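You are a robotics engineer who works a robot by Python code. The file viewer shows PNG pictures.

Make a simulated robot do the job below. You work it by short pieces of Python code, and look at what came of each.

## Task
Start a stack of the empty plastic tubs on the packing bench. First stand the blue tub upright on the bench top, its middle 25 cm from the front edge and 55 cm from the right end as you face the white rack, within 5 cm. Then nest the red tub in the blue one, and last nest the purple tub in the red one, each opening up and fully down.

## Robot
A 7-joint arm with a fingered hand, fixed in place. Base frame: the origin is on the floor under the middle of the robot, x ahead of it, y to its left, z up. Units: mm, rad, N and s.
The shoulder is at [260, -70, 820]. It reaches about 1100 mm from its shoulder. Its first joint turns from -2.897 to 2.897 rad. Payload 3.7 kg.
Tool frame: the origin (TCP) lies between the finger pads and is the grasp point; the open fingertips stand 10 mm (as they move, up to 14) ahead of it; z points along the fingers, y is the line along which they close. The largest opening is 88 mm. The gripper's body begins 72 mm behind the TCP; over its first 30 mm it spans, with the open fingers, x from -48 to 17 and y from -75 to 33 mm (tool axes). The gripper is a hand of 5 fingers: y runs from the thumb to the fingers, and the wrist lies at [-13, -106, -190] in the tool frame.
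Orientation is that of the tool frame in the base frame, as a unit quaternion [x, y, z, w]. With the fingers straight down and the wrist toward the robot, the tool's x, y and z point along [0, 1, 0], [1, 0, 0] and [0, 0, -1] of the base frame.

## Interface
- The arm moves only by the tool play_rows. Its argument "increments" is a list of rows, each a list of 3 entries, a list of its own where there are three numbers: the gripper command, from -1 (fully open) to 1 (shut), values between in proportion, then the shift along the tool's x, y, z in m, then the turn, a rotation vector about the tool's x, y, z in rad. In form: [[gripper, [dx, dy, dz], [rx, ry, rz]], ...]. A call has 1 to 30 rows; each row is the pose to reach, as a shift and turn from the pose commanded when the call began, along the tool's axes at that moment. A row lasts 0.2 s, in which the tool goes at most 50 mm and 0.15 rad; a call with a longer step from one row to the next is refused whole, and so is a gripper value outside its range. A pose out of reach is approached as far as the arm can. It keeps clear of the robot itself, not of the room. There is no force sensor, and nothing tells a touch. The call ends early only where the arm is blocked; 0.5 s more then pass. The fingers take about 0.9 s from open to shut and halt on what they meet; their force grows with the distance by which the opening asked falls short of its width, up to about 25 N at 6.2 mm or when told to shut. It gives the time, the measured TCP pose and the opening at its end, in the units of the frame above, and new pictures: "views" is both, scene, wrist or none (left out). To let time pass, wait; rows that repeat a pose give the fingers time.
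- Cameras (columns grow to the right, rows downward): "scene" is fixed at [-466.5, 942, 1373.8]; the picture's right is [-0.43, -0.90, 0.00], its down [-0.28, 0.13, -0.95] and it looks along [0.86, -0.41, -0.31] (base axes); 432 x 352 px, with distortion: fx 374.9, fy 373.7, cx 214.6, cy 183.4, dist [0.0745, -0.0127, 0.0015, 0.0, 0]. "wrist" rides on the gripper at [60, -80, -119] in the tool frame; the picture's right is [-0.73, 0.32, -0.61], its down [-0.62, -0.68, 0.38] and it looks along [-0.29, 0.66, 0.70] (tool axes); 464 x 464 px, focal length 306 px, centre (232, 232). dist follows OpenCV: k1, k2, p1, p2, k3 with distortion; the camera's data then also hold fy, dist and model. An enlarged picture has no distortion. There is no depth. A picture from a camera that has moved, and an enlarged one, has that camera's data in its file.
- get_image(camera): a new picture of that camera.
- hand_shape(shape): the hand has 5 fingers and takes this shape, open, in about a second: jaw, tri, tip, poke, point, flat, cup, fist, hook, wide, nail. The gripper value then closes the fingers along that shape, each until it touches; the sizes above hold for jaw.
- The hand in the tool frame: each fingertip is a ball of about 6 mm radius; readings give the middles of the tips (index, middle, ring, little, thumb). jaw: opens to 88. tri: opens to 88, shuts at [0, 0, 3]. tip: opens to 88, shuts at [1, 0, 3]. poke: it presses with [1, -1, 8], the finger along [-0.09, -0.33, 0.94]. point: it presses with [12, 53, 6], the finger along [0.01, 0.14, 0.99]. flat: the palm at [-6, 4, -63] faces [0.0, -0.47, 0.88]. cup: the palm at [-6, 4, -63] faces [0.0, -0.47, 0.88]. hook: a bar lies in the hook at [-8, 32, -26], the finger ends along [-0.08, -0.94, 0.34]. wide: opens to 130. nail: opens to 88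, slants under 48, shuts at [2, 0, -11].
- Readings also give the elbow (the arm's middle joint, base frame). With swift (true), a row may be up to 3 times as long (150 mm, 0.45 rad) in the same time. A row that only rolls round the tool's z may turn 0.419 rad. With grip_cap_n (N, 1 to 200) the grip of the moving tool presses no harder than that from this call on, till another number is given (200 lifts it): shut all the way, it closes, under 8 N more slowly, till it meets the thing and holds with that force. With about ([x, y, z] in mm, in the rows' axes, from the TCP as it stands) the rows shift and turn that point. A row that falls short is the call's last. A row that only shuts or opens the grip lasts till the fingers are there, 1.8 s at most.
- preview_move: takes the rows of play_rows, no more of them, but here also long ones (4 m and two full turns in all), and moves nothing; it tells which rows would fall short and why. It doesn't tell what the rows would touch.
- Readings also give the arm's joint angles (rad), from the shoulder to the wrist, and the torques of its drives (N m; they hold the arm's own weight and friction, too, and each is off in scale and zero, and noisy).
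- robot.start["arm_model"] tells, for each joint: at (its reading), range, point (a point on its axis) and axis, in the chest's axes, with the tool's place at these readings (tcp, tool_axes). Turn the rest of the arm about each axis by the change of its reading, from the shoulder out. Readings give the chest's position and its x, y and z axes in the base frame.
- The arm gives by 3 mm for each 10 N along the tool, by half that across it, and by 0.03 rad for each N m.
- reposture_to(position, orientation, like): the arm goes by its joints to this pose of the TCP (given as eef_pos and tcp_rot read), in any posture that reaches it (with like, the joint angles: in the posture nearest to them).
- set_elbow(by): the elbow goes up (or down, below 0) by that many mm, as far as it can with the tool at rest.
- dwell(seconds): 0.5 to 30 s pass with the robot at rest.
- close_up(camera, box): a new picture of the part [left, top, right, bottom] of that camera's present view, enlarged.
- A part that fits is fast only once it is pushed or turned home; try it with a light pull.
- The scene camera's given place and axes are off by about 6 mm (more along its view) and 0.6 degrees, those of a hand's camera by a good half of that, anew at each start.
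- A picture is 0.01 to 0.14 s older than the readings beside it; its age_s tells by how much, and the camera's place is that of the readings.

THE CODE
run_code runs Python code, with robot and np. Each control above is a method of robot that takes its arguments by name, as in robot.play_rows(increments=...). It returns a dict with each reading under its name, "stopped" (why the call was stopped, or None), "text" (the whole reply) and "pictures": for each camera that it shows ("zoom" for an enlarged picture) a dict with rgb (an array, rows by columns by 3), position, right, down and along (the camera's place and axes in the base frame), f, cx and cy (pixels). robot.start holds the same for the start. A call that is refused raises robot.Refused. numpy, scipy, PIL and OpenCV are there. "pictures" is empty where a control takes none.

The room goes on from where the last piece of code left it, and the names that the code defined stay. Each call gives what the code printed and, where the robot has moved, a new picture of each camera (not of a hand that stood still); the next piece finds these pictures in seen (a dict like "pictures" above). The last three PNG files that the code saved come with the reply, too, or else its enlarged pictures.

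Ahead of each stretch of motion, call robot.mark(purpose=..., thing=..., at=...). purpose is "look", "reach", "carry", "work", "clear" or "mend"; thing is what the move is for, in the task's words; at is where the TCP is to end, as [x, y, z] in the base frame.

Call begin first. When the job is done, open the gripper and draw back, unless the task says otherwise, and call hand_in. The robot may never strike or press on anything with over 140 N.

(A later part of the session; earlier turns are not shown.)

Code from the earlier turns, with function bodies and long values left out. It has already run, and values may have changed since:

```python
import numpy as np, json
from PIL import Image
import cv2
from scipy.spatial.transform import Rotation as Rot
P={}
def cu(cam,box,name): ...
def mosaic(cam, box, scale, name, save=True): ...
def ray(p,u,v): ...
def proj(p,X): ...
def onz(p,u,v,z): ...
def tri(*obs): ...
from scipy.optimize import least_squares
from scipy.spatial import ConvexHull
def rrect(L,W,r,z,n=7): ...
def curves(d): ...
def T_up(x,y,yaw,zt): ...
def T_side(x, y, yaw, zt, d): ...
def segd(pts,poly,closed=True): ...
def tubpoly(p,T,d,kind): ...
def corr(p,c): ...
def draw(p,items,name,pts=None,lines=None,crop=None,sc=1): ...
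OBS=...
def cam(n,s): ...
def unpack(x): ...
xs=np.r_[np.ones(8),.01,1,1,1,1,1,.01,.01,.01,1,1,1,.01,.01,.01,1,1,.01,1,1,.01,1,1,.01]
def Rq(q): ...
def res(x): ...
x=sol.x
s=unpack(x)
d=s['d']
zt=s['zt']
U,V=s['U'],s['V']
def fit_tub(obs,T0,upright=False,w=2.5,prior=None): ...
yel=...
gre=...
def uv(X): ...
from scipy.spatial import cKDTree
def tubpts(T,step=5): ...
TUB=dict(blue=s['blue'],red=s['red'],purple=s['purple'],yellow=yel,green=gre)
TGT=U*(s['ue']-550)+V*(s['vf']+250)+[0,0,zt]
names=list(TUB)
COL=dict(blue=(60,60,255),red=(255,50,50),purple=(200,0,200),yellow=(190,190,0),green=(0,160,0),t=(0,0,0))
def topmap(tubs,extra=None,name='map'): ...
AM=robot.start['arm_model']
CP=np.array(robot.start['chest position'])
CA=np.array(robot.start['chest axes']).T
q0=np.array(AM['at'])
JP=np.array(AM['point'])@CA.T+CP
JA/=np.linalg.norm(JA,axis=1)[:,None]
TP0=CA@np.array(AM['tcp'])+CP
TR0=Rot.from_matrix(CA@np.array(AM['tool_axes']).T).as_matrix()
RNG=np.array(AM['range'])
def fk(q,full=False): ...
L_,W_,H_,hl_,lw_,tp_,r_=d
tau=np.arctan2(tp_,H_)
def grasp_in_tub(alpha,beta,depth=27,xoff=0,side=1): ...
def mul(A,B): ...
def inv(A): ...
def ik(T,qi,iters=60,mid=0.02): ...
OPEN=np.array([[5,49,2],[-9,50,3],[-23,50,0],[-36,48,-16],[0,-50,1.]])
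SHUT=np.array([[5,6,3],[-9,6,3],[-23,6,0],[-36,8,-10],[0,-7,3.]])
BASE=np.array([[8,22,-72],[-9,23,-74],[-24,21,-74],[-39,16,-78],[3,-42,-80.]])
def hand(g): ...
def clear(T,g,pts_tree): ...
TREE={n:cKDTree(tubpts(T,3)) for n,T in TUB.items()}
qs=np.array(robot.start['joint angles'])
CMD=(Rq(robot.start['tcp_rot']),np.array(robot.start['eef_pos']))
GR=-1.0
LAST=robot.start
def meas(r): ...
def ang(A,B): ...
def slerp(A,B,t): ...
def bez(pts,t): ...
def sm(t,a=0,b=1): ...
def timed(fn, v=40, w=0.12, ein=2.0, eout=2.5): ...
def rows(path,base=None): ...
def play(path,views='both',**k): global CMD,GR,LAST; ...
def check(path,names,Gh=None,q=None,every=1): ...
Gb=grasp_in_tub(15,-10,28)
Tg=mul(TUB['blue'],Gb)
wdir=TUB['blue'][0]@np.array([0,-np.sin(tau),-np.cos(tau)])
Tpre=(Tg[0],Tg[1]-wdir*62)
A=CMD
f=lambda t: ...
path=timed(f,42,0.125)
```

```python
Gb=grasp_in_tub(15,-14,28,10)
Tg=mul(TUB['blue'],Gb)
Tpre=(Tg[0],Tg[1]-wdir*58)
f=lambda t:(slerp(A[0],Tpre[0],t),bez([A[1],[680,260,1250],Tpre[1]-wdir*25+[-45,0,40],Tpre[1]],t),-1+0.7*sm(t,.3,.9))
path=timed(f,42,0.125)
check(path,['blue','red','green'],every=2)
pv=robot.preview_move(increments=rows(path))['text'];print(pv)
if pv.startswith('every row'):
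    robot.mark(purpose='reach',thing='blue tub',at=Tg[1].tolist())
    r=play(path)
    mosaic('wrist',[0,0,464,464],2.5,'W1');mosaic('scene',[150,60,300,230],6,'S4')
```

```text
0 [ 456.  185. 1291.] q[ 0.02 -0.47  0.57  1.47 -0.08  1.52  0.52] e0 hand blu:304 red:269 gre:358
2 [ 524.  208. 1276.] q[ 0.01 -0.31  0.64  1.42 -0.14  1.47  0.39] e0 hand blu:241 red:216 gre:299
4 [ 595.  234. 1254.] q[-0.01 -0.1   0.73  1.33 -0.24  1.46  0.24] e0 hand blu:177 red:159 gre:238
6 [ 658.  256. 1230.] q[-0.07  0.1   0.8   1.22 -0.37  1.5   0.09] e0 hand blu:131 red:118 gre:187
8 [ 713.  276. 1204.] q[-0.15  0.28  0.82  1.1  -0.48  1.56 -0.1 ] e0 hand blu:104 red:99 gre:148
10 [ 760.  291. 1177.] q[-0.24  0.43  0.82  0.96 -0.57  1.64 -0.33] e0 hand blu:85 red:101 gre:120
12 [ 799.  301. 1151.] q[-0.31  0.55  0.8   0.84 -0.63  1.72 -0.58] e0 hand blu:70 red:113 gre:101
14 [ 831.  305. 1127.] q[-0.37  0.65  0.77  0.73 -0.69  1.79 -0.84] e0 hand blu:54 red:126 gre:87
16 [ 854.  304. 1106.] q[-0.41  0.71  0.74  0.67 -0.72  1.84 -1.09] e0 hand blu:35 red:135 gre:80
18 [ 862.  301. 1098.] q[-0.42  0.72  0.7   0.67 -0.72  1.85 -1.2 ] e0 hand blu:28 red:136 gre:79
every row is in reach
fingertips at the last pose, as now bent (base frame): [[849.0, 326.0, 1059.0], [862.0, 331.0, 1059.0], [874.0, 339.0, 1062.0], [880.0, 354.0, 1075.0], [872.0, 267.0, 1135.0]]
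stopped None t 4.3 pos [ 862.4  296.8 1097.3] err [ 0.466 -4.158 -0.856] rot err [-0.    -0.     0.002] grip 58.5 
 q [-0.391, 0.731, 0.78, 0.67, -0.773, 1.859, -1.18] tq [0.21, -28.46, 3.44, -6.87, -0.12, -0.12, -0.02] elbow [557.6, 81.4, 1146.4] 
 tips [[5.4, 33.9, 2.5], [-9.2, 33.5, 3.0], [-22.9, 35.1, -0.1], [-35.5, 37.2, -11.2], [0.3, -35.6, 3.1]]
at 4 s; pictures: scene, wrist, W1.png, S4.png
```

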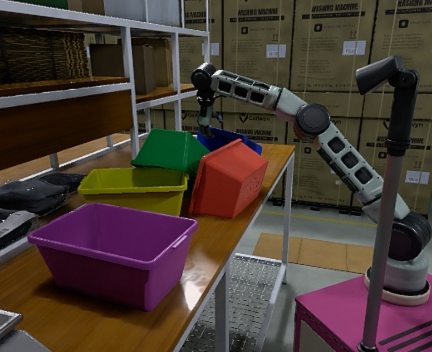

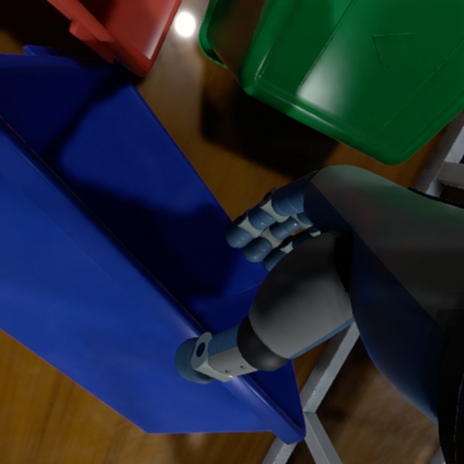

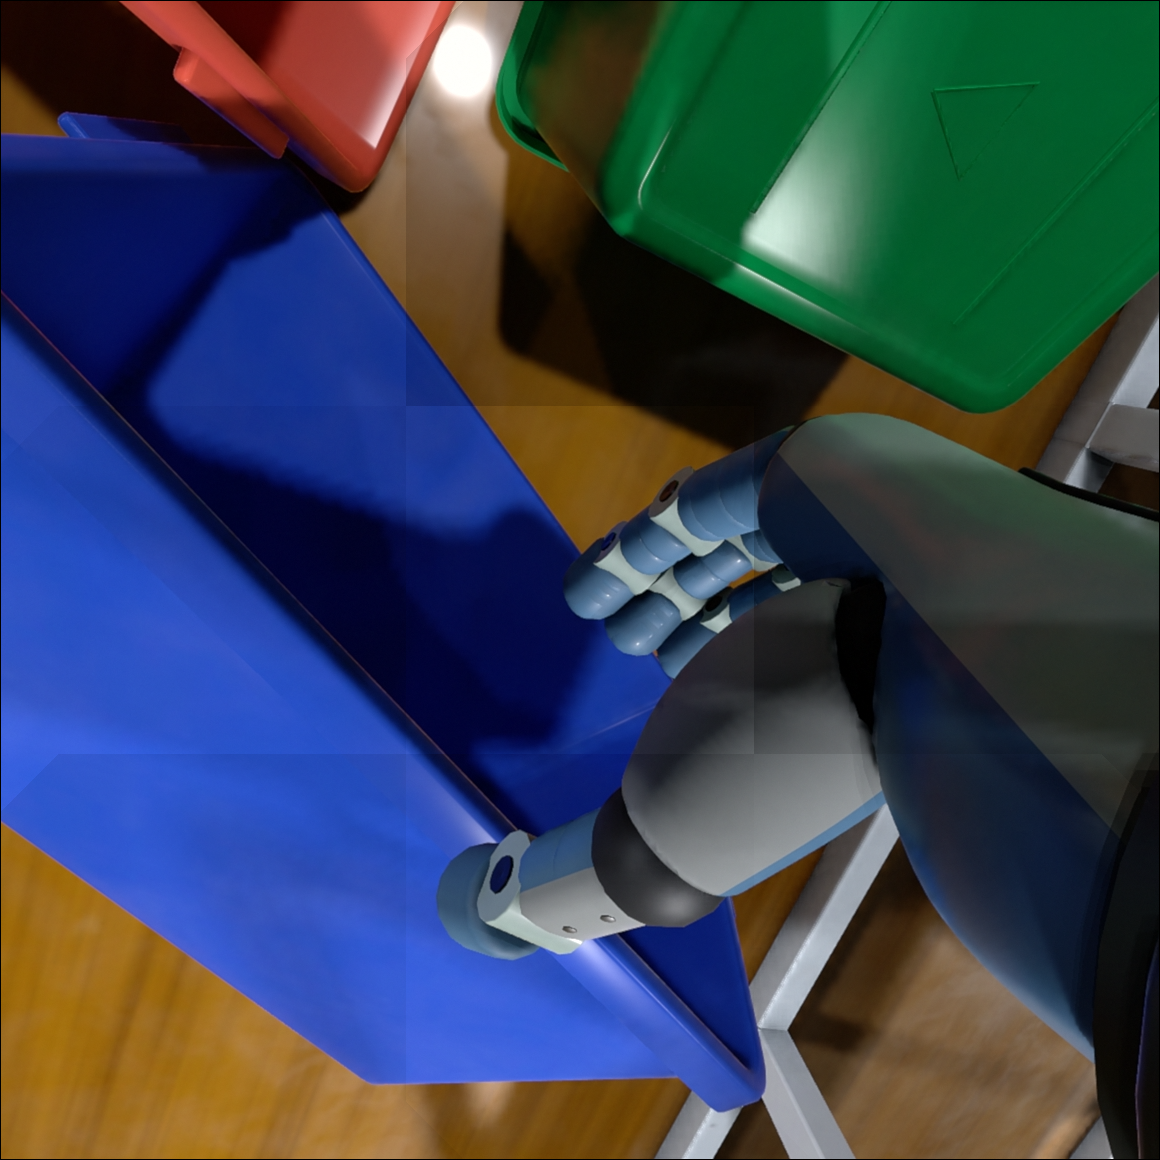

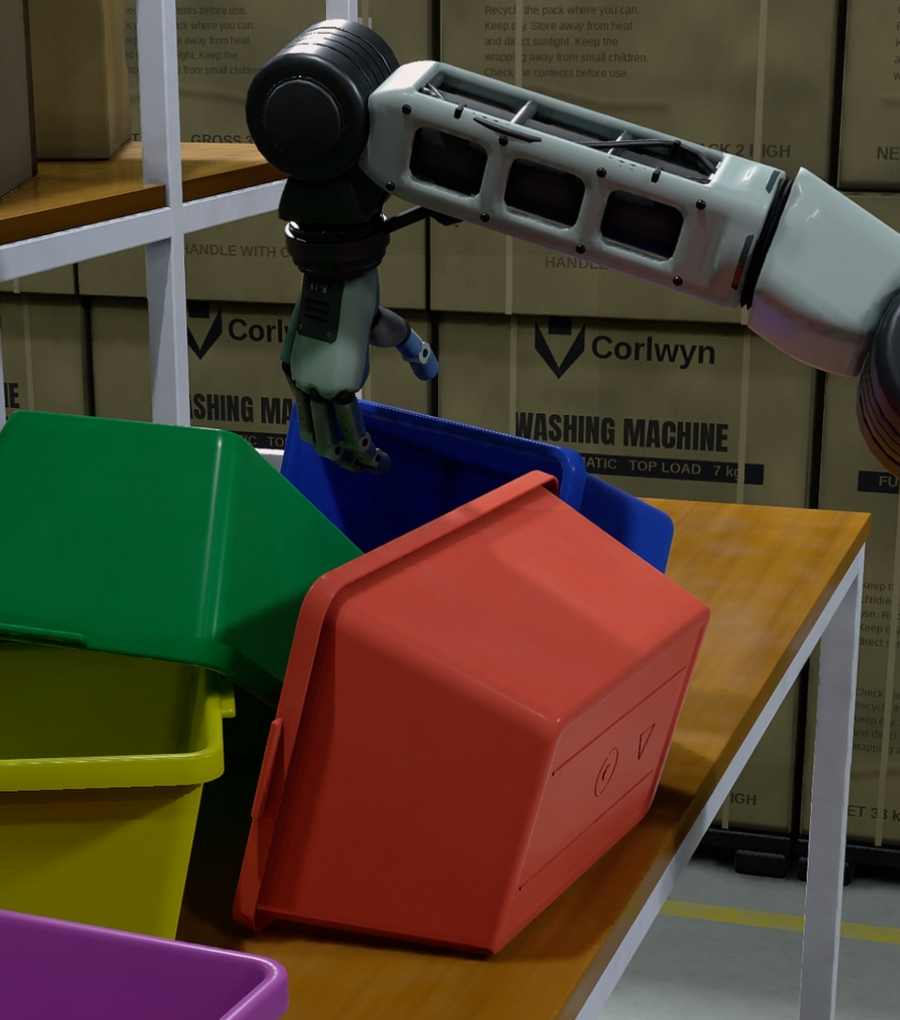

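```python
def corr_local(p,c):
    B=np.c_[p['right'],p['down'],p['along']]
    return corr(p,np.r_[B@c[:3],B@c[3:]])
def cam(n,s): return corr(P[n],s['cs']) if n[0]=='S' else corr_local(P[n],s['cw'])
B0=np.c_[P['W0']['right'],P['W0']['down'],P['W0']['along']]
x[17:20]=B0.T@x[17:20];x[20:23]=B0.T@x[20:23]
s=unpack(x)
draw(cam('W1',s),[(s['blue'],d),(s['red'],d),(gre,d)],'oW1')
M=meas(LAST);tips1=np.array(LAST['fingertips'])@M[0].T+M[1]
draw(cam('S4',s),[(s['blue'],d)],'oS4',pts=proj(cam('S4',s),tips1))
```

```text
at 4 s; pictures: oW1.png, oS4.png
```

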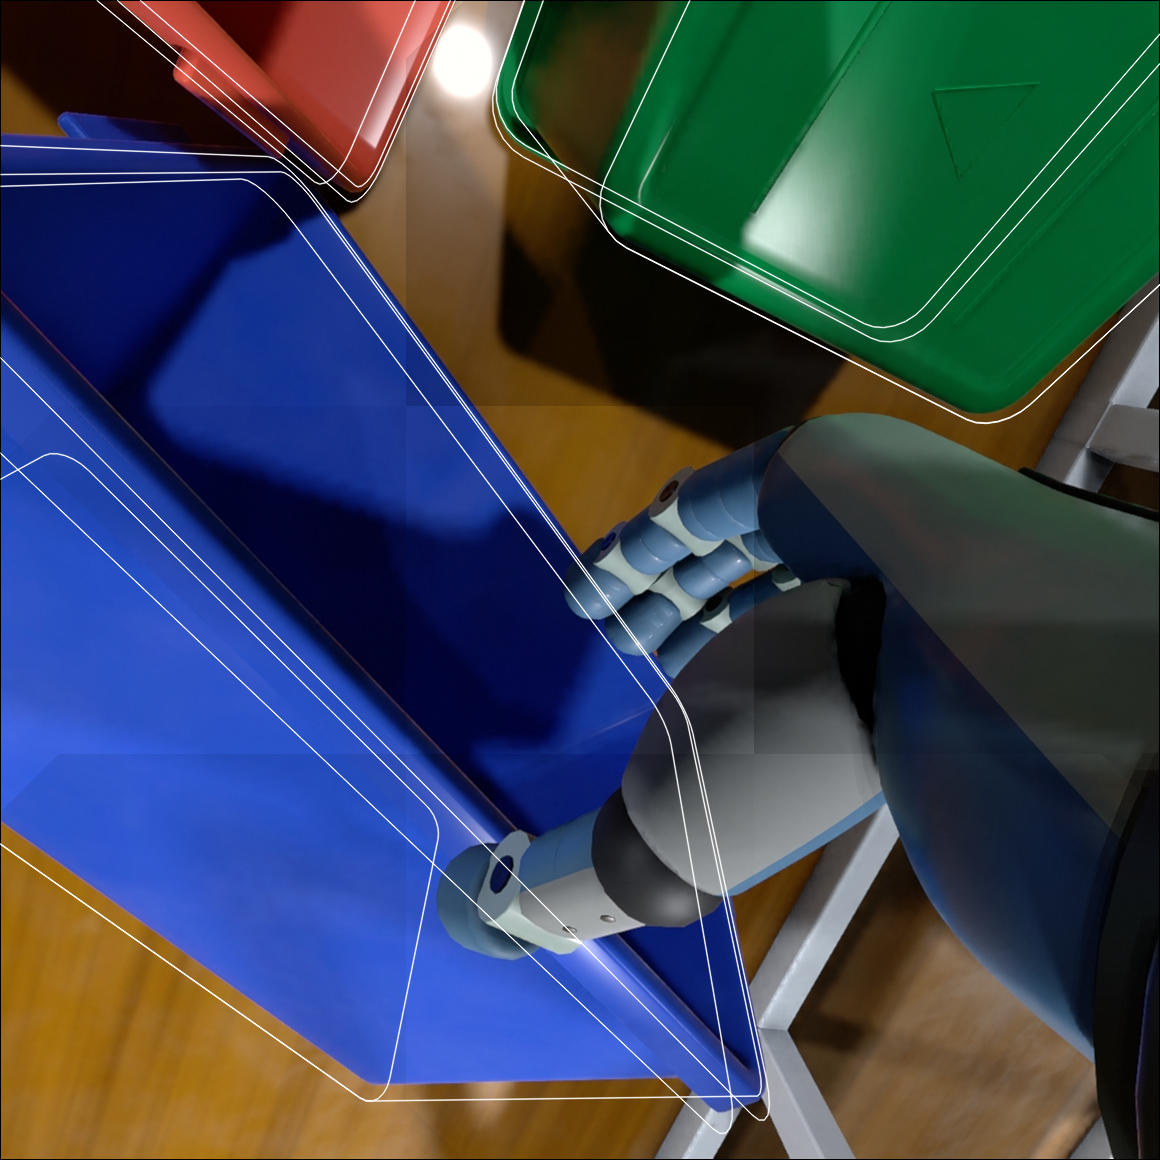

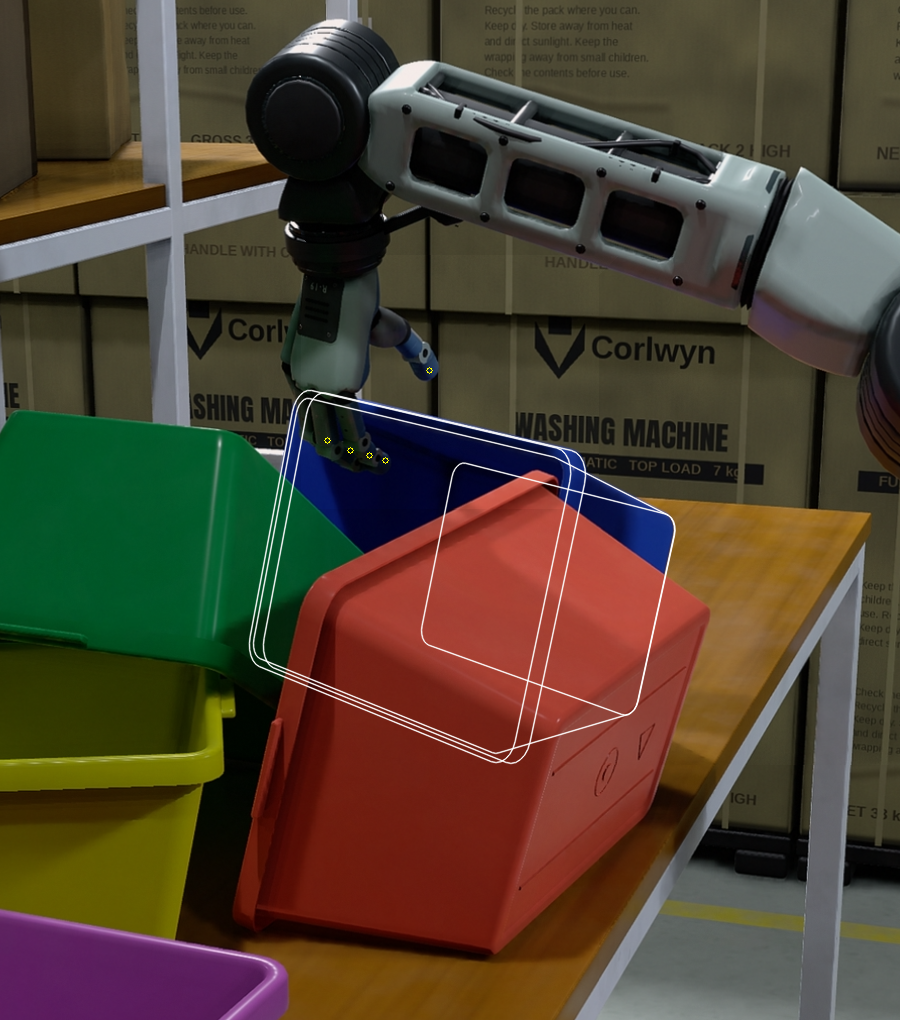

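```python
GOBS=[('S0','green','lip',[(368,302),(363,322),(385,336)]),('S0','green','lipb',[(420,305),(650,335)]),('S0','green','body',[(400,280),(485,125),(520,112),(690,128),(760,170),(830,240)]),
 ('W0','green','body',[(290,30),(410,160),(440,230),(470,410),(450,447),(410,492)]),
 ('W1','green','body',[(700,275),(900,378),(985,412),(1060,362),(1140,285)]),('W1','green','lip',[(515,25),(497,95),(540,157)])]
OBS+=GOBS+[('W1','blue','lip',[(400,303),(540,500),(748,990),(764,1085),(745,1105),(705,1100),(20,135),(230,145)]),
 ('W1','blue','body',[(20,835),(200,965),(340,1065),(420,1083),(650,1078)]),
 ('W1','red','lip',[(430,50),(385,165),(355,191),(140,15)])]
_unp2=unpack;gre0=gre
def unpack(x):
    s=_unp2(x);s['green']=(Rot.from_rotvec(x[35:38]).as_matrix()@gre0[0],gre0[1]+x[32:35]);s['c1']=x[38:44];return s
def cam(n,s):
    if n[0]=='S': return corr(P[n],s['cs'])
    return corr_local(P[n],s['cw']+(s['c1'] if n=='W1' else 0))
_res2=res
def res(x):
    s=unpack(x);pj=proj(cam('S4',s),tips1)
    return np.r_[_res2(x),(pj[4]-(427,369))/4,(pj[0]-(382,461))/4,s['c1'][:3]/0.8,s['c1'][3:]/0.002]
x=np.r_[x,np.zeros(12)];xs=np.r_[xs,1,1,1,.01,.01,.01,1,1,1,.01,.01,.01]
sol=least_squares(res,x,loss='soft_l1',x_scale=xs,max_nfev=60)
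x=sol.x;s=unpack(x);print(x,sol.cost)
J=sol.jac;print(np.sqrt(np.diag(np.linalg.inv(J.T@J))))
d=s['d'];zt=s['zt'];U,V=s['U'],s['V']
draw(cam('W1',s),[(s['blue'],d),(s['red'],d),(s['green'],d)],'oW1',pts=proj(cam('W1',s),tips1))
```

```text
[ 304.122  203.66   135.695   14.043    5.751   26.193   18.132  889.299
   -0.784  593.032 1098.857   -0.075    0.863   -0.864    0.013    0.005
   -0.007   -1.121   -0.582   -3.76     0.001    0.004   -0.003  289.584
  817.666    0.706  539.946  344.891    0.662  892.253  186.753    1.765
   -1.819    0.158   -0.829    0.001    0.005    0.001    0.073    0.138
   -0.447   -0.      -0.      -0.   ] 21.941967230572395
[1.646 1.129 0.614 0.506 0.622 0.626 1.314 1.952 0.003 1.248 7.969 3.781
 4.38  2.183 0.002 0.002 0.003 1.351 1.239 1.746 0.002 0.003 0.003 2.621
 2.381 0.009 1.085 1.105 0.004 1.676 1.176 0.005 1.772 1.13  1.731 0.006
 0.007 0.008 0.771 0.802 0.885 0.002 0.002 0.002]
at 4 s; pictures: oW1.png
```

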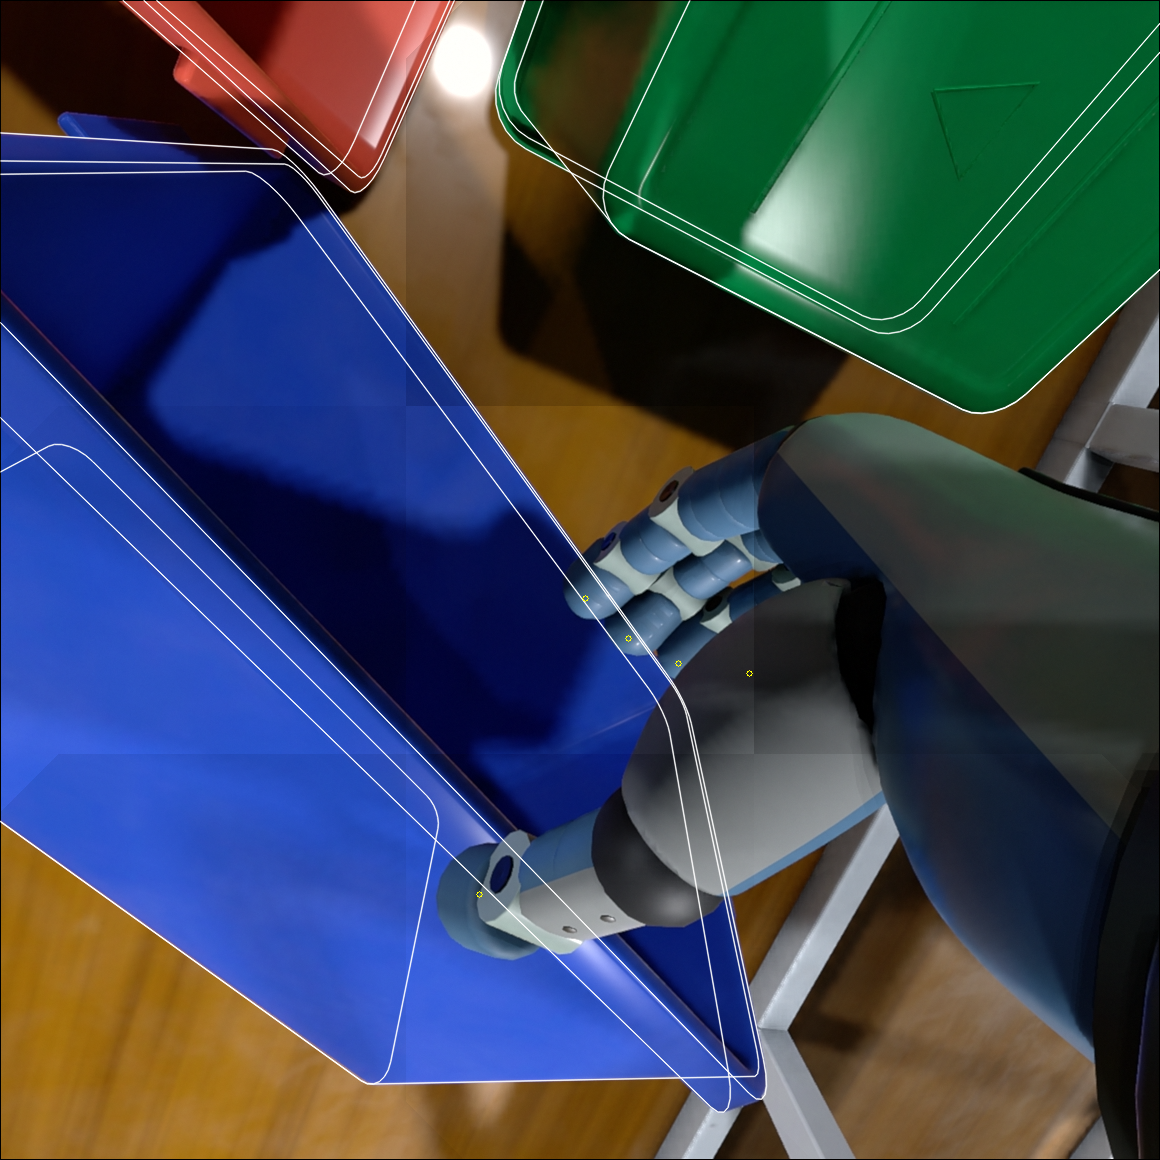

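```python
L_,W_,H_,hl_,lw_,tp_,r_=d;tau=np.arctan2(tp_,H_)
for n in('blue','red','purple','green'): TUB[n]=s[n]
TUB['yellow']=(yel[0],yel[1]+[-2,0,0])
TREE={n:cKDTree(tubpts(T,3)) for n,T in TUB.items()}
TGT=U*(s['ue']-550)+V*(s['vf']+250)+[0,0,zt];print(TGT)
def resync():
    global CMD
    M=meas(LAST);CMD=(slerp(CMD[0],M[0],0.5),M[1])
resync()
Gb=grasp_in_tub(15,-14,28,10);Tg=mul(TUB['blue'],Gb);A=CMD
f=lambda t:(slerp(A[0],Tg[0],t),A[1]+(Tg[1]-A[1])*t,-0.3+0.55*sm(t,.3,1))
path=timed(f,20,0.1);path+=[(Tg[0],Tg[1],0.65),(Tg[0],Tg[1],1),(Tg[0],Tg[1],1)]
check(path,['blue'])
robot.mark(purpose='reach',thing='blue tub',at=Tg[1].tolist())
r=play(path)
mosaic('wrist',[0,0,464,464],2.5,'W2');mosaic('scene',[150,60,300,230],6,'S5',False)
draw(cam('W2',s),[(s['blue'],d)],'W2');draw(cam('S5',s),[(s['blue'],d)],'S5')
```

```text
[983.937 209.319 889.299]
0 [ 863.  293. 1095.] q[-0.37  0.71  0.77  0.72 -0.75  1.83 -1.18] e0 hand blu:24
1 [ 865.  280. 1088.] q[-0.33  0.68  0.76  0.79 -0.72  1.79 -1.18] e0 hand blu:20
2 [ 867.  263. 1080.] q[-0.28  0.65  0.75  0.87 -0.69  1.74 -1.18] e0 hand blu:12
3 [ 869.  253. 1075.] q[-0.26  0.63  0.75  0.91 -0.67  1.71 -1.18] e0 hand blu:12
4 [ 869.  250. 1073.] q[-0.25  0.63  0.73  0.93 -0.66  1.7  -1.19] e0 hand blu:11
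5 [ 869.  250. 1073.] q[-0.26  0.62  0.72  0.93 -0.65  1.7  -1.19] e0 hand blu:5
6 [ 869.  250. 1073.] q[-0.26  0.62  0.71  0.93 -0.64  1.7  -1.19] e0 hand blu:-1
7 [ 869.  250. 1073.] q[-0.27  0.62  0.7   0.93 -0.64  1.69 -1.2 ] e0 hand blu:-1
stopped None t 8.8 pos [ 869.2  250.7 1073.8] err [0.221 0.894 0.876] rot err [ 0.     0.007 -0.002] grip 0.0 
 q [-0.216, 0.658, 0.85, 0.909, -0.737, 1.744, -1.154] tq [0.09, -27.69, 4.78, -8.61, -0.32, -0.19, -0.02] elbow [550.7, 26.4, 1169.9] 
 tips [[5.5, 2.0, 3.6], [-7.8, 2.3, 2.0], [-24.2, 2.0, 1.6], [-36.3, 3.6, -10.6], [-0.3, -6.7, 1.5]]
at 9 s; pictures: scene, wrist, W2.png, S5.png
```

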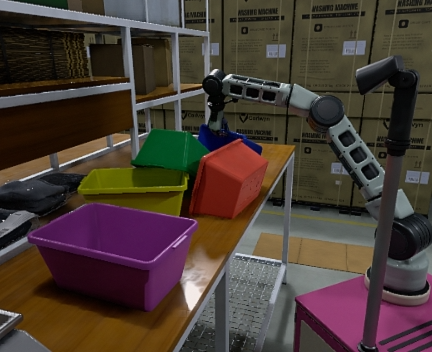

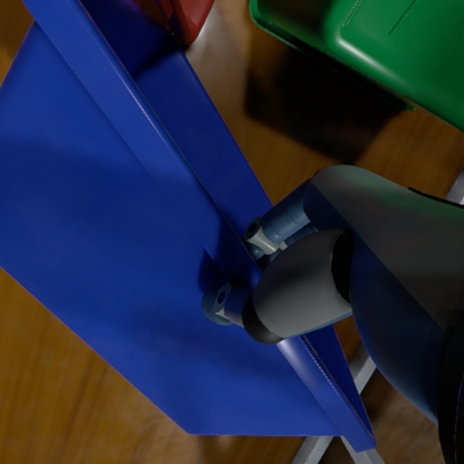

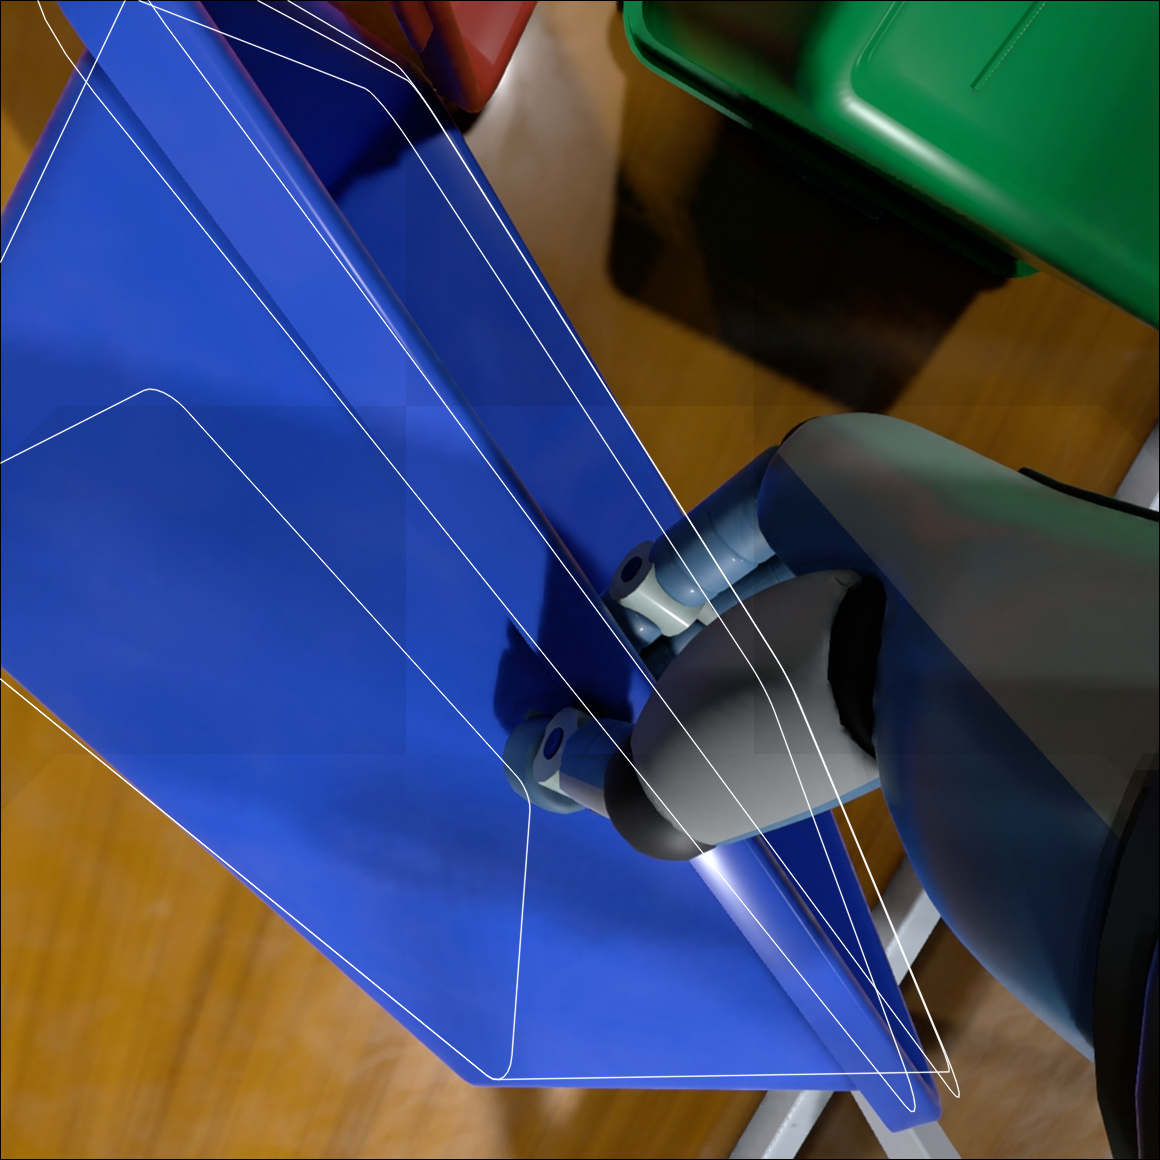

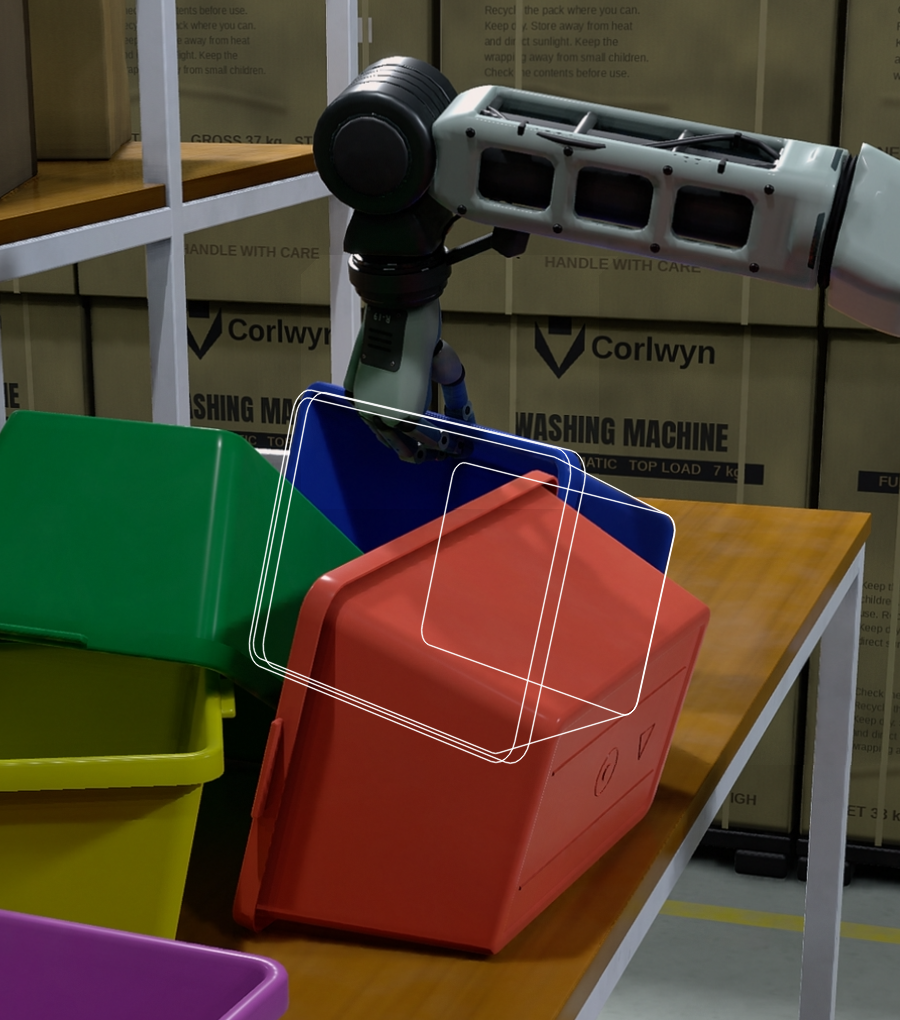

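```python
def sdpoly(pts,poly):
    A=poly;B=np.roll(poly,-1,0);AB=B-A;n2=(AB**2).sum(1)+1e-12
    D=pts[:,None,:]-A[None];t=np.clip((D*AB).sum(2)/n2,0,1);E=D-t[...,None]*AB;dd=np.sqrt((E**2).sum(2)).min(1)
    cr=AB[None,:,0]*D[...,1]-AB[None,:,1]*D[...,0]
    ins=(cr>=0).all(1)|(cr<=0).all(1)
    return np.where(ins,-dd,dd)
def hullproj(p,X):
    # hull of the projected points, cut at a near plane
    z=(X-p['position'])@p['along'];zn=25
    if z.min()<zn:
        a=X[z>=zn];b=X[z<zn];za=z[z>=zn];zb=z[z<zn]
        t=(za[:,None]-zn)/(za[:,None]-zb[None]);c=(a[:,None]+(b[None]-a[:,None])*t[...,None]).reshape(-1,3);X=np.vstack([a,c])
    q=proj(p,X);return q[ConvexHull(q).vertices]
def sil(p,T):
    C=curves(d);w=lambda *k:np.vstack([C[a] for a in k])@T[0].T+T[1]
    return hullproj(p,w('top','lipb')),hullproj(p,w('wtop','bot'))
def cmask(rgb,name):
    h=cv2.cvtColor(cv2.GaussianBlur(rgb,(0,0),1),cv2.COLOR_RGB2HSV).astype(int);H,S,Vv=h[...,0]*2,h[...,1],h[...,2]
    m={'blue':(H>215)&(H<250)&(S>140)&(Vv>25),'red':((H<14)|(H>345))&(S>110)&(Vv>35),'purple':(H>275)&(H<335)&(S>70)&(Vv>25)}[name]
    return cv2.morphologyEx(m.astype(np.uint8),cv2.MORPH_OPEN,np.ones((5,5),np.uint8))
def contour(p,name,step=8,excl=None):
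    m=cmask(p['rgb'],name);cs,_=cv2.findContours(m,cv2.RETR_LIST,cv2.CHAIN_APPROX_NONE)
    cs=[c[::step,0] for c in cs if len(c)>150]
    if not cs: return np.zeros((0,2))
    q=np.vstack(cs).astype(float);h,w=m.shape
    q=q[(q[:,0]>4)&(q[:,1]>4)&(q[:,0]<w-5)&(q[:,1]<h-5)]
    if excl is not None: q=q[~excl(q)]
    return q
HANDPOLY=np.array([(470,690),(590,530),(780,420),(860,400),(1030,455),(1160,500),(1160,1160),(1090,1160),(1080,1060),(890,900),(860,810),(690,880),(500,820)],np.float32)
def exhand(q): return np.array([cv2.pointPolygonTest(HANDPOLY,(float(a),float(b)),False)>=0 for a,b in q],bool)
def autofit(views,name,T0,gates=(40,20,10,6),extra=[],pivot=None,prior=(30,30,30,.3,.3,.3),upright=False):
    Q=[(cam(n,s),contour(P[n],name,excl=exhand if n[0]=='W' else None)) for n in views]
    T=T0
    for g in gates:
        sel=[]
        for p,q in Q:
            a,b=sil(p,T);e=np.minimum(sdpoly(q,a),sdpoly(q,b));sel.append((p,q[np.abs(e)<g]))
        c=T[1]+T[0]@[0,0,70] if pivot is None else pivot;Tc=T
        def mk(a):
            if upright: a=a*[1,1,0,0,0,1]
            R=Rot.from_rotvec(a[3:]).as_matrix();return R@Tc[0],c+R@(Tc[1]-c)+a[:3]
        def f(a):
            Tt=mk(a);r=[a/np.array(prior)]
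            for p,q in sel:
                if len(q): u,v=sil(p,Tt);r.append(np.minimum(sdpoly(q,u),sdpoly(q,v))/max(2,g/5))
            for n,k,pp in extra: r.append(segd(np.array(pp,float),tubpoly(cam(n,s),Tt,d,k))/1.0)
            return np.concatenate(r)
        so=least_squares(f,np.zeros(6),loss='cauchy',x_scale=[1,1,1,.01,.01,.01],max_nfev=25);T=mk(so.x)
    print('points',[len(q) for p,q in sel],'median px',np.median(np.abs(so.fun[6:]))*2)
    for n,(p,q) in zip(views,sel):
        im=p['rgb'].copy()
        for poly in sil(p,T): cv2.polylines(im,[np.round(np.clip(poly,-2e4,2e4)*16).astype(np.int32)],True,(255,255,255),1,cv2.LINE_AA,4)
        for a in q: cv2.circle(im,(int(a[0]),int(a[1])),2,(255,255,0),-1)
        Image.fromarray(im).save('f'+n+'.png')
    return T
def rel(Ta,Tb): return 'shift',(Tb[1]+Tb[0]@[0,0,70])-(Ta[1]+Ta[0]@[0,0,70]),'turn in tub axes deg',np.degrees(Rot.from_matrix(Ta[0].T@Tb[0]).as_rotvec())
Tb=autofit(['W2','S5'],'blue',TUB['blue']);print(rel(TUB['blue'],Tb),'zmin',tubpts(Tb)[:,2].min()-zt)
Gb1=mul(inv(Tb),meas(LAST));print(Gb1[1],Gb[1])
```

```text
points [226, 52] median px 0.7014315277375089
('shift', array([-2.352, -1.352,  0.057]), 'turn in tub axes deg', array([-0.569, -1.589, -1.569])) zmin -2.7462430765438057
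[  6.441  90.992 113.384] [ 10.701  90.867 110.816]
at 9 s; pictures: fW2.png, fS5.png
```

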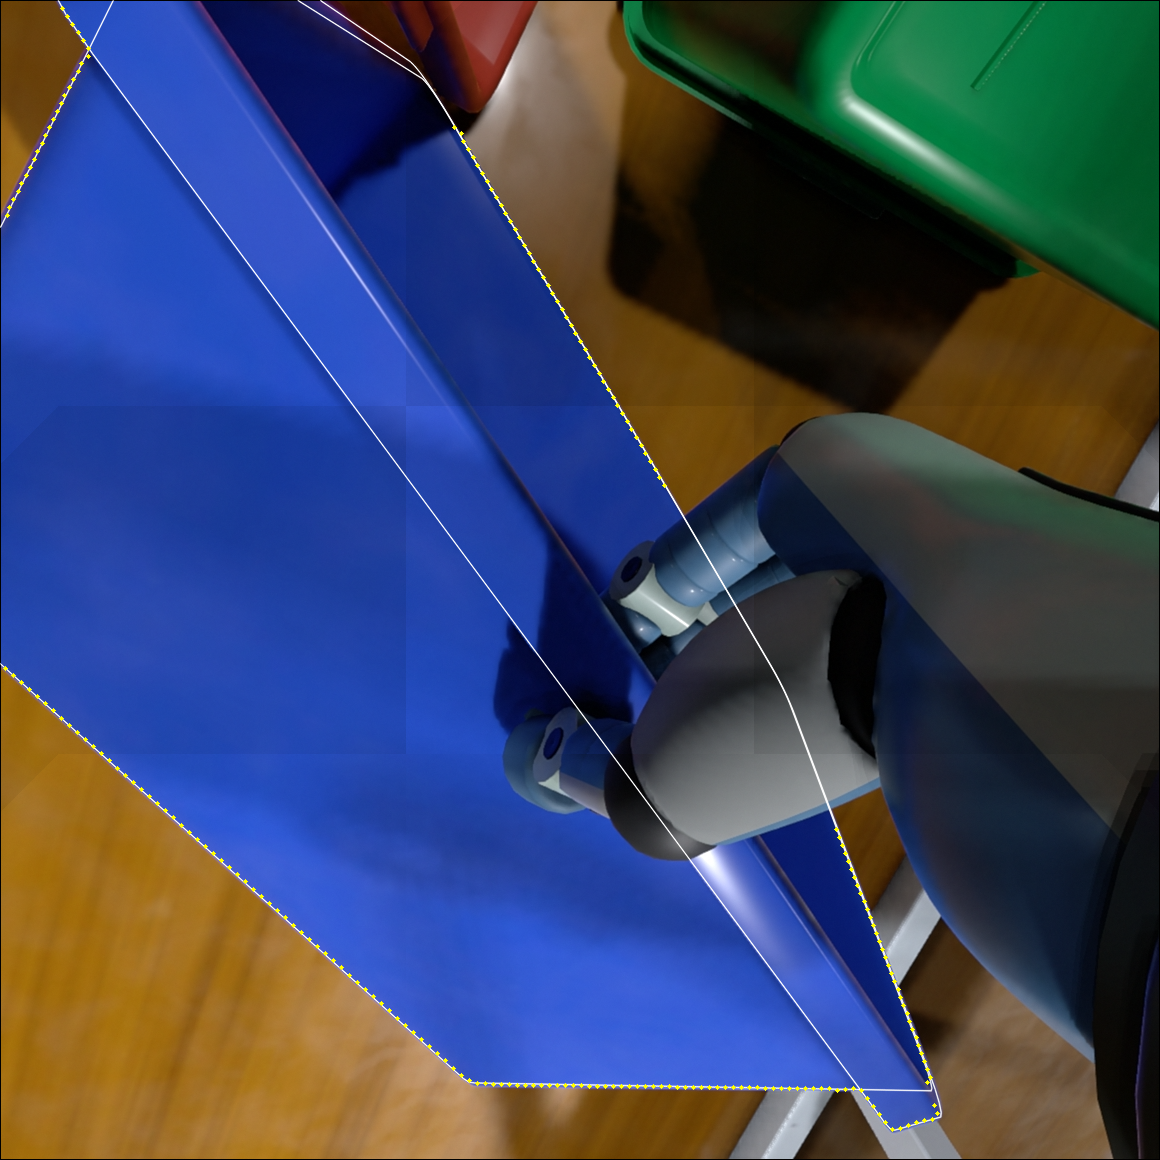

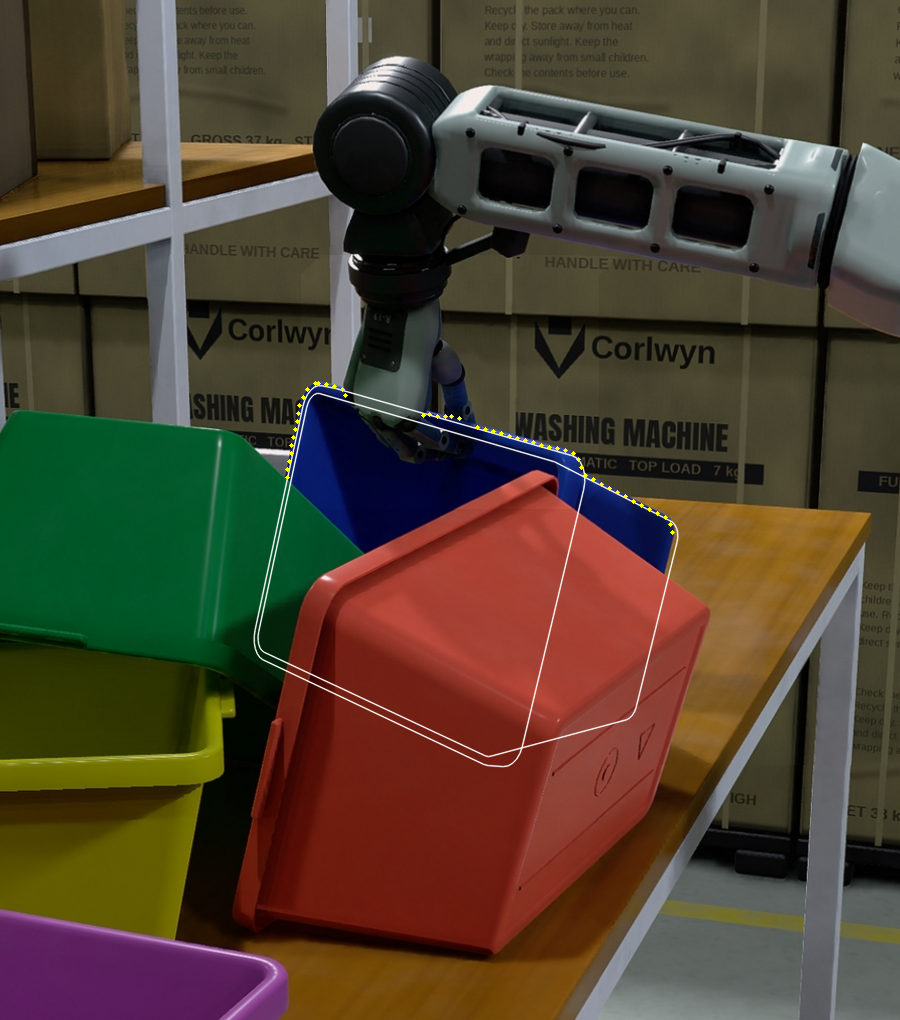

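```python
def decomp(R):
    # R = Rz(yaw) Rx(tilt) Ry(roll)
    return Rot.from_matrix(R).as_euler('ZXY')
def comp(e): return Rot.from_euler('ZXY',e).as_matrix()
CORN=np.vstack(list(curves(d).values()))
def tubpose(e,cxy,h):
    R=comp(e);t=np.r_[cxy,0]-R@[0,0,70];t[2]=zt+h-(CORN@R.T)[:,2].min();return R,t
def unwrap(a,ref): return ref+(a-ref+np.pi)%(2*np.pi)-np.pi
resync()
Gh=mul(inv(Tb),CMD)
e0=decomp(Tb[0]);c0=(Tb[1]+Tb[0]@[0,0,70])[:2];h0=(CORN@Tb[0].T+Tb[1])[:,2].min()-zt
YAW=s['th']+np.pi
e1=np.array([unwrap(YAW,e0[0]),0,0]);print(np.degrees(e0),np.degrees(e1),c0,h0)
def f(t):
    e=e0+(e1-e0)*np.array([t,t,t])
    c=bez([c0,c0+U[:2]*70,TGT[:2]+U[:2]*5,TGT[:2]],t)
    h=h0+(45-h0)*(1-(1-min(1,t/0.5))**2)
    R,p=mul(tubpose(e,c,h),Gh);return R,p,1
path=timed(f,25,0.095,3,3);print(len(path))
check(path,['red','green'],Gh)
print(robot.preview_move(increments=rows(path))['text'])
```

```text
[-174.873   74.66     4.179] [-224.924    0.       0.   ] [880.285 234.421] -2.248207784434385
20
0 [ 871.  248. 1076.] q[-0.21  0.65  0.84  0.91 -0.72  1.73 -1.16] e0 hand red:125 gre:102 | tub red:2 gre:67 z-1 vmax962
1 [ 876.  241. 1084.] q[-0.2   0.65  0.83  0.88 -0.69  1.73 -1.15] e0 hand red:133 gre:116 | tub red:1 gre:64 z4 vmax963
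2 [ 884.  229. 1096.] q[-0.18  0.65  0.82  0.83 -0.64  1.73 -1.14] e0 hand red:148 gre:139 | tub red:3 gre:64 z12 vmax965
3 [ 893.  216. 1107.] q[-0.15  0.65  0.82  0.79 -0.59  1.72 -1.12] e0 hand red:165 gre:163 | tub red:20 gre:56 z21 vmax968
4 [ 901.  204. 1116.] q[-0.11  0.65  0.83  0.76 -0.54  1.7  -1.09] e0 hand red:182 gre:184 | tub red:36 gre:48 z28 vmax972
5 [ 909.  193. 1123.] q[-0.07  0.64  0.83  0.76 -0.49  1.66 -1.06] e0 hand red:198 gre:202 | tub red:50 gre:41 z33 vmax975
6 [ 915.  183. 1127.] q[-0.03  0.63  0.84  0.77 -0.43  1.61 -1.02] e0 hand red:211 gre:217 | tub red:65 gre:38 z38 vmax978
7 [ 921.  175. 1129.] q[ 0.03  0.61  0.86  0.81 -0.38  1.53 -0.98] e0 hand red:222 gre:229 | tub red:79 gre:37 z41 vmax981
8 [ 925.  168. 1128.] q[ 0.09  0.59  0.87  0.87 -0.33  1.45 -0.95] e0 hand red:231 gre:238 | tub red:91 gre:41 z43 vmax983
9 [ 929.  162. 1124.] q[ 0.16  0.56  0.89  0.95 -0.28  1.34 -0.91] e0 hand red:233 gre:245 | tub red:100 gre:47 z44 vmax985
10 [ 931.  157. 1119.] q[ 0.23  0.53  0.91  1.03 -0.22  1.23 -0.88] e0 hand red:230 gre:250 | tub red:107 gre:53 z44 vmax985
11 [ 932.  153. 1113.] q[ 0.3   0.5   0.93  1.12 -0.17  1.11 -0.86] e0 hand red:225 gre:252 | tub red:114 gre:61 z44 vmax985
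12 [ 933.  150. 1105.] q[ 0.36  0.47  0.95  1.22 -0.12  0.98 -0.84] e0 hand red:217 gre:253 | tub red:120 gre:68 z44 vmax983
13 [ 932.  148. 1097.] q[ 0.43  0.44  0.97  1.31 -0.06  0.85 -0.83] e0 hand red:208 gre:252 | tub red:121 gre:75 z44 vmax979
14 [ 930.  147. 1087.] q[ 0.49  0.41  1.    1.41 -0.    0.71 -0.82] e0 hand red:197 gre:250 | tub red:119 gre:81 z44 vmax975
15 [ 927.  147. 1077.] q[ 0.56  0.38  1.03  1.51  0.06  0.57 -0.83] e0 hand red:184 gre:246 | tub red:118 gre:87 z44 vmax969
16 [ 923.  147. 1065.] q[ 0.62  0.36  1.08  1.6   0.12  0.42 -0.84] e0 hand red:170 gre:241 | tub red:115 gre:92 z44 vmax961
17 [ 919.  148. 1055.] q[ 0.68  0.35  1.13  1.68  0.16  0.29 -0.85] e0 hand red:158 gre:236 | tub red:111 gre:94 z44 vmax952
18 [ 916.  149. 1049.] q[ 0.71  0.35  1.16  1.73  0.19  0.21 -0.86] e0 hand red:151 gre:233 | tub red:108 gre:94 z44 vmax947
19 [ 915.  149. 1047.] q[ 0.72  0.35  1.18  1.75  0.2   0.19 -0.86] e0 hand red:149 gre:231 | tub red:107 gre:94 z44 vmax945
every row is in reach
fingertips at the last pose, as now bent (base frame): [[914.0, 156.0, 1043.0], [922.0, 147.0, 1048.0], [932.0, 135.0, 1053.0], [936.0, 127.0, 1066.0], [911.0, 146.0, 1043.0]]
at 9 s; pictures: scene, wrist
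```

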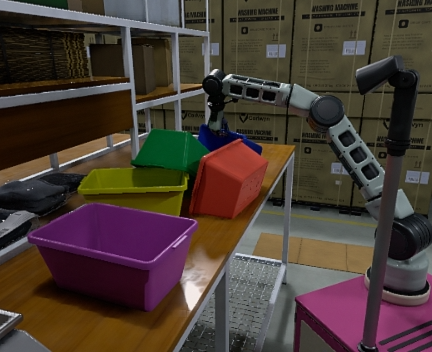

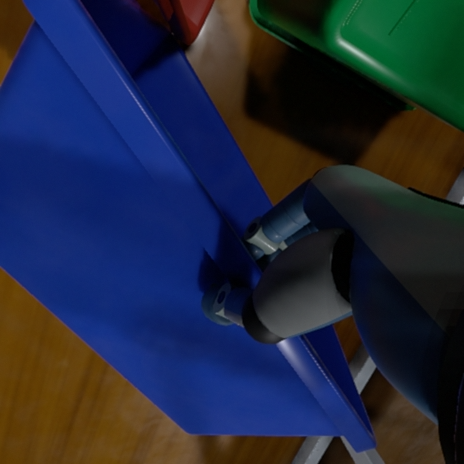

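```python
def f(t):
    ty=np.interp(t,[0,.1,.2,.3,1],[0,.01,.07,.17,1]);tt=np.interp(t,[0,.1,.2,1],[0,.03,.12,1])
    e=e0+(e1-e0)*np.array([ty,tt,ty])
    c=bez([c0,c0+U[:2]*85,TGT[:2]+U[:2]*10,TGT[:2]],t)
    h=h0+(45-h0)*(1-(1-min(1,t/0.55))**2)
    R,p=mul(tubpose(e,c,h),Gh);return R,p,1
path=timed(f,22,0.095,3,3);print(len(path))
check(path[:10],['red','green'],Gh)
pv=robot.preview_move(increments=rows(path))['text'];print(pv)
ok=min(TREE['red'].query(tubpts(mul(a[:2],inv(Gh)),5))[0].min() for a in path[1:])>6
if pv.startswith('every row') and ok:
    robot.mark(purpose='carry',thing='blue tub',at=mul(tubpose(e1,TGT[:2],0),Gh)[1].tolist())
    r=play(path)
    mosaic('wrist',[0,0,464,464],2.5,'W3',False);mosaic('scene',[150,60,300,230],6,'S6',False)
    Tp=mul(meas(LAST),inv(Gh))
    draw(cam('W3',s),[(Tp,d)],'W3');draw(cam('S6',s),[(Tp,d),(TUB['red'],d)],'S6')
```

```text
21
0 [ 871.  248. 1076.] q[-0.21  0.65  0.83  0.91 -0.72  1.74 -1.16] e0 hand red:124 gre:101 | tub red:4 gre:69 z-1 vmax961
1 [ 877.  242. 1082.] q[-0.21  0.66  0.82  0.88 -0.71  1.74 -1.19] e0 hand red:131 gre:113 | tub red:8 gre:73 z4 vmax962
2 [ 888.  231. 1093.] q[-0.21  0.66  0.81  0.82 -0.69  1.75 -1.22] e0 hand red:144 gre:132 | tub red:16 gre:81 z13 vmax964
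3 [ 899.  217. 1105.] q[-0.18  0.67  0.81  0.76 -0.65  1.76 -1.22] e0 hand red:163 gre:158 | tub red:22 gre:81 z21 vmax969
4 [ 910.  203. 1115.] q[-0.16  0.68  0.81  0.71 -0.59  1.75 -1.21] e0 hand red:183 gre:183 | tub red:35 gre:73 z28 vmax974
5 [ 918.  192. 1122.] q[-0.12  0.68  0.81  0.68 -0.54  1.73 -1.18] e0 hand red:200 gre:203 | tub red:50 gre:65 z33 vmax978
6 [ 925.  183. 1127.] q[-0.09  0.68  0.82  0.67 -0.49  1.69 -1.14] e0 hand red:214 gre:219 | tub red:65 gre:58 z37 vmax982
7 [ 931.  174. 1129.] q[-0.04  0.67  0.83  0.7  -0.44  1.64 -1.1 ] e0 hand red:226 gre:232 | tub red:77 gre:52 z40 vmax985
8 [ 935.  167. 1129.] q[ 0.02  0.65  0.85  0.75 -0.38  1.56 -1.05] e0 hand red:236 gre:242 | tub red:90 gre:51 z42 vmax988
9 [ 938.  161. 1128.] q[ 0.08  0.62  0.87  0.82 -0.33  1.47 -1.  ] e0 hand red:244 gre:250 | tub red:102 gre:53 z43 vmax990
every row is in reach
fingertips at the last pose, as now bent (base frame): [[914.0, 156.0, 1043.0], [922.0, 147.0, 1048.0], [932.0, 135.0, 1053.0], [936.0, 127.0, 1066.0], [911.0, 146.0, 1043.0]]
stopped None t 13.9 pos [ 913.9  150.7 1046.6] err [-1.221  1.259 -0.083] rot err [-0.001  0.003  0.005] grip 0.0 
 q [0.754, 0.368, 1.236, 1.747, -0.012, 0.187, -0.668] tq [-0.09, -14.46, 5.2, -11.55, 0.23, -1.35, -0.03] elbow [418.5, -160.3, 1250.3] 
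 tips [[5.5, 2.0, 3.6], [-7.4, 1.2, 2.4], [-22.1, -0.4, -0.1], [-34.2, 1.6, -10.4], [-0.2, -6.9, 1.7]]
at 14 s; pictures: scene, wrist, W3.png, S6.png
```

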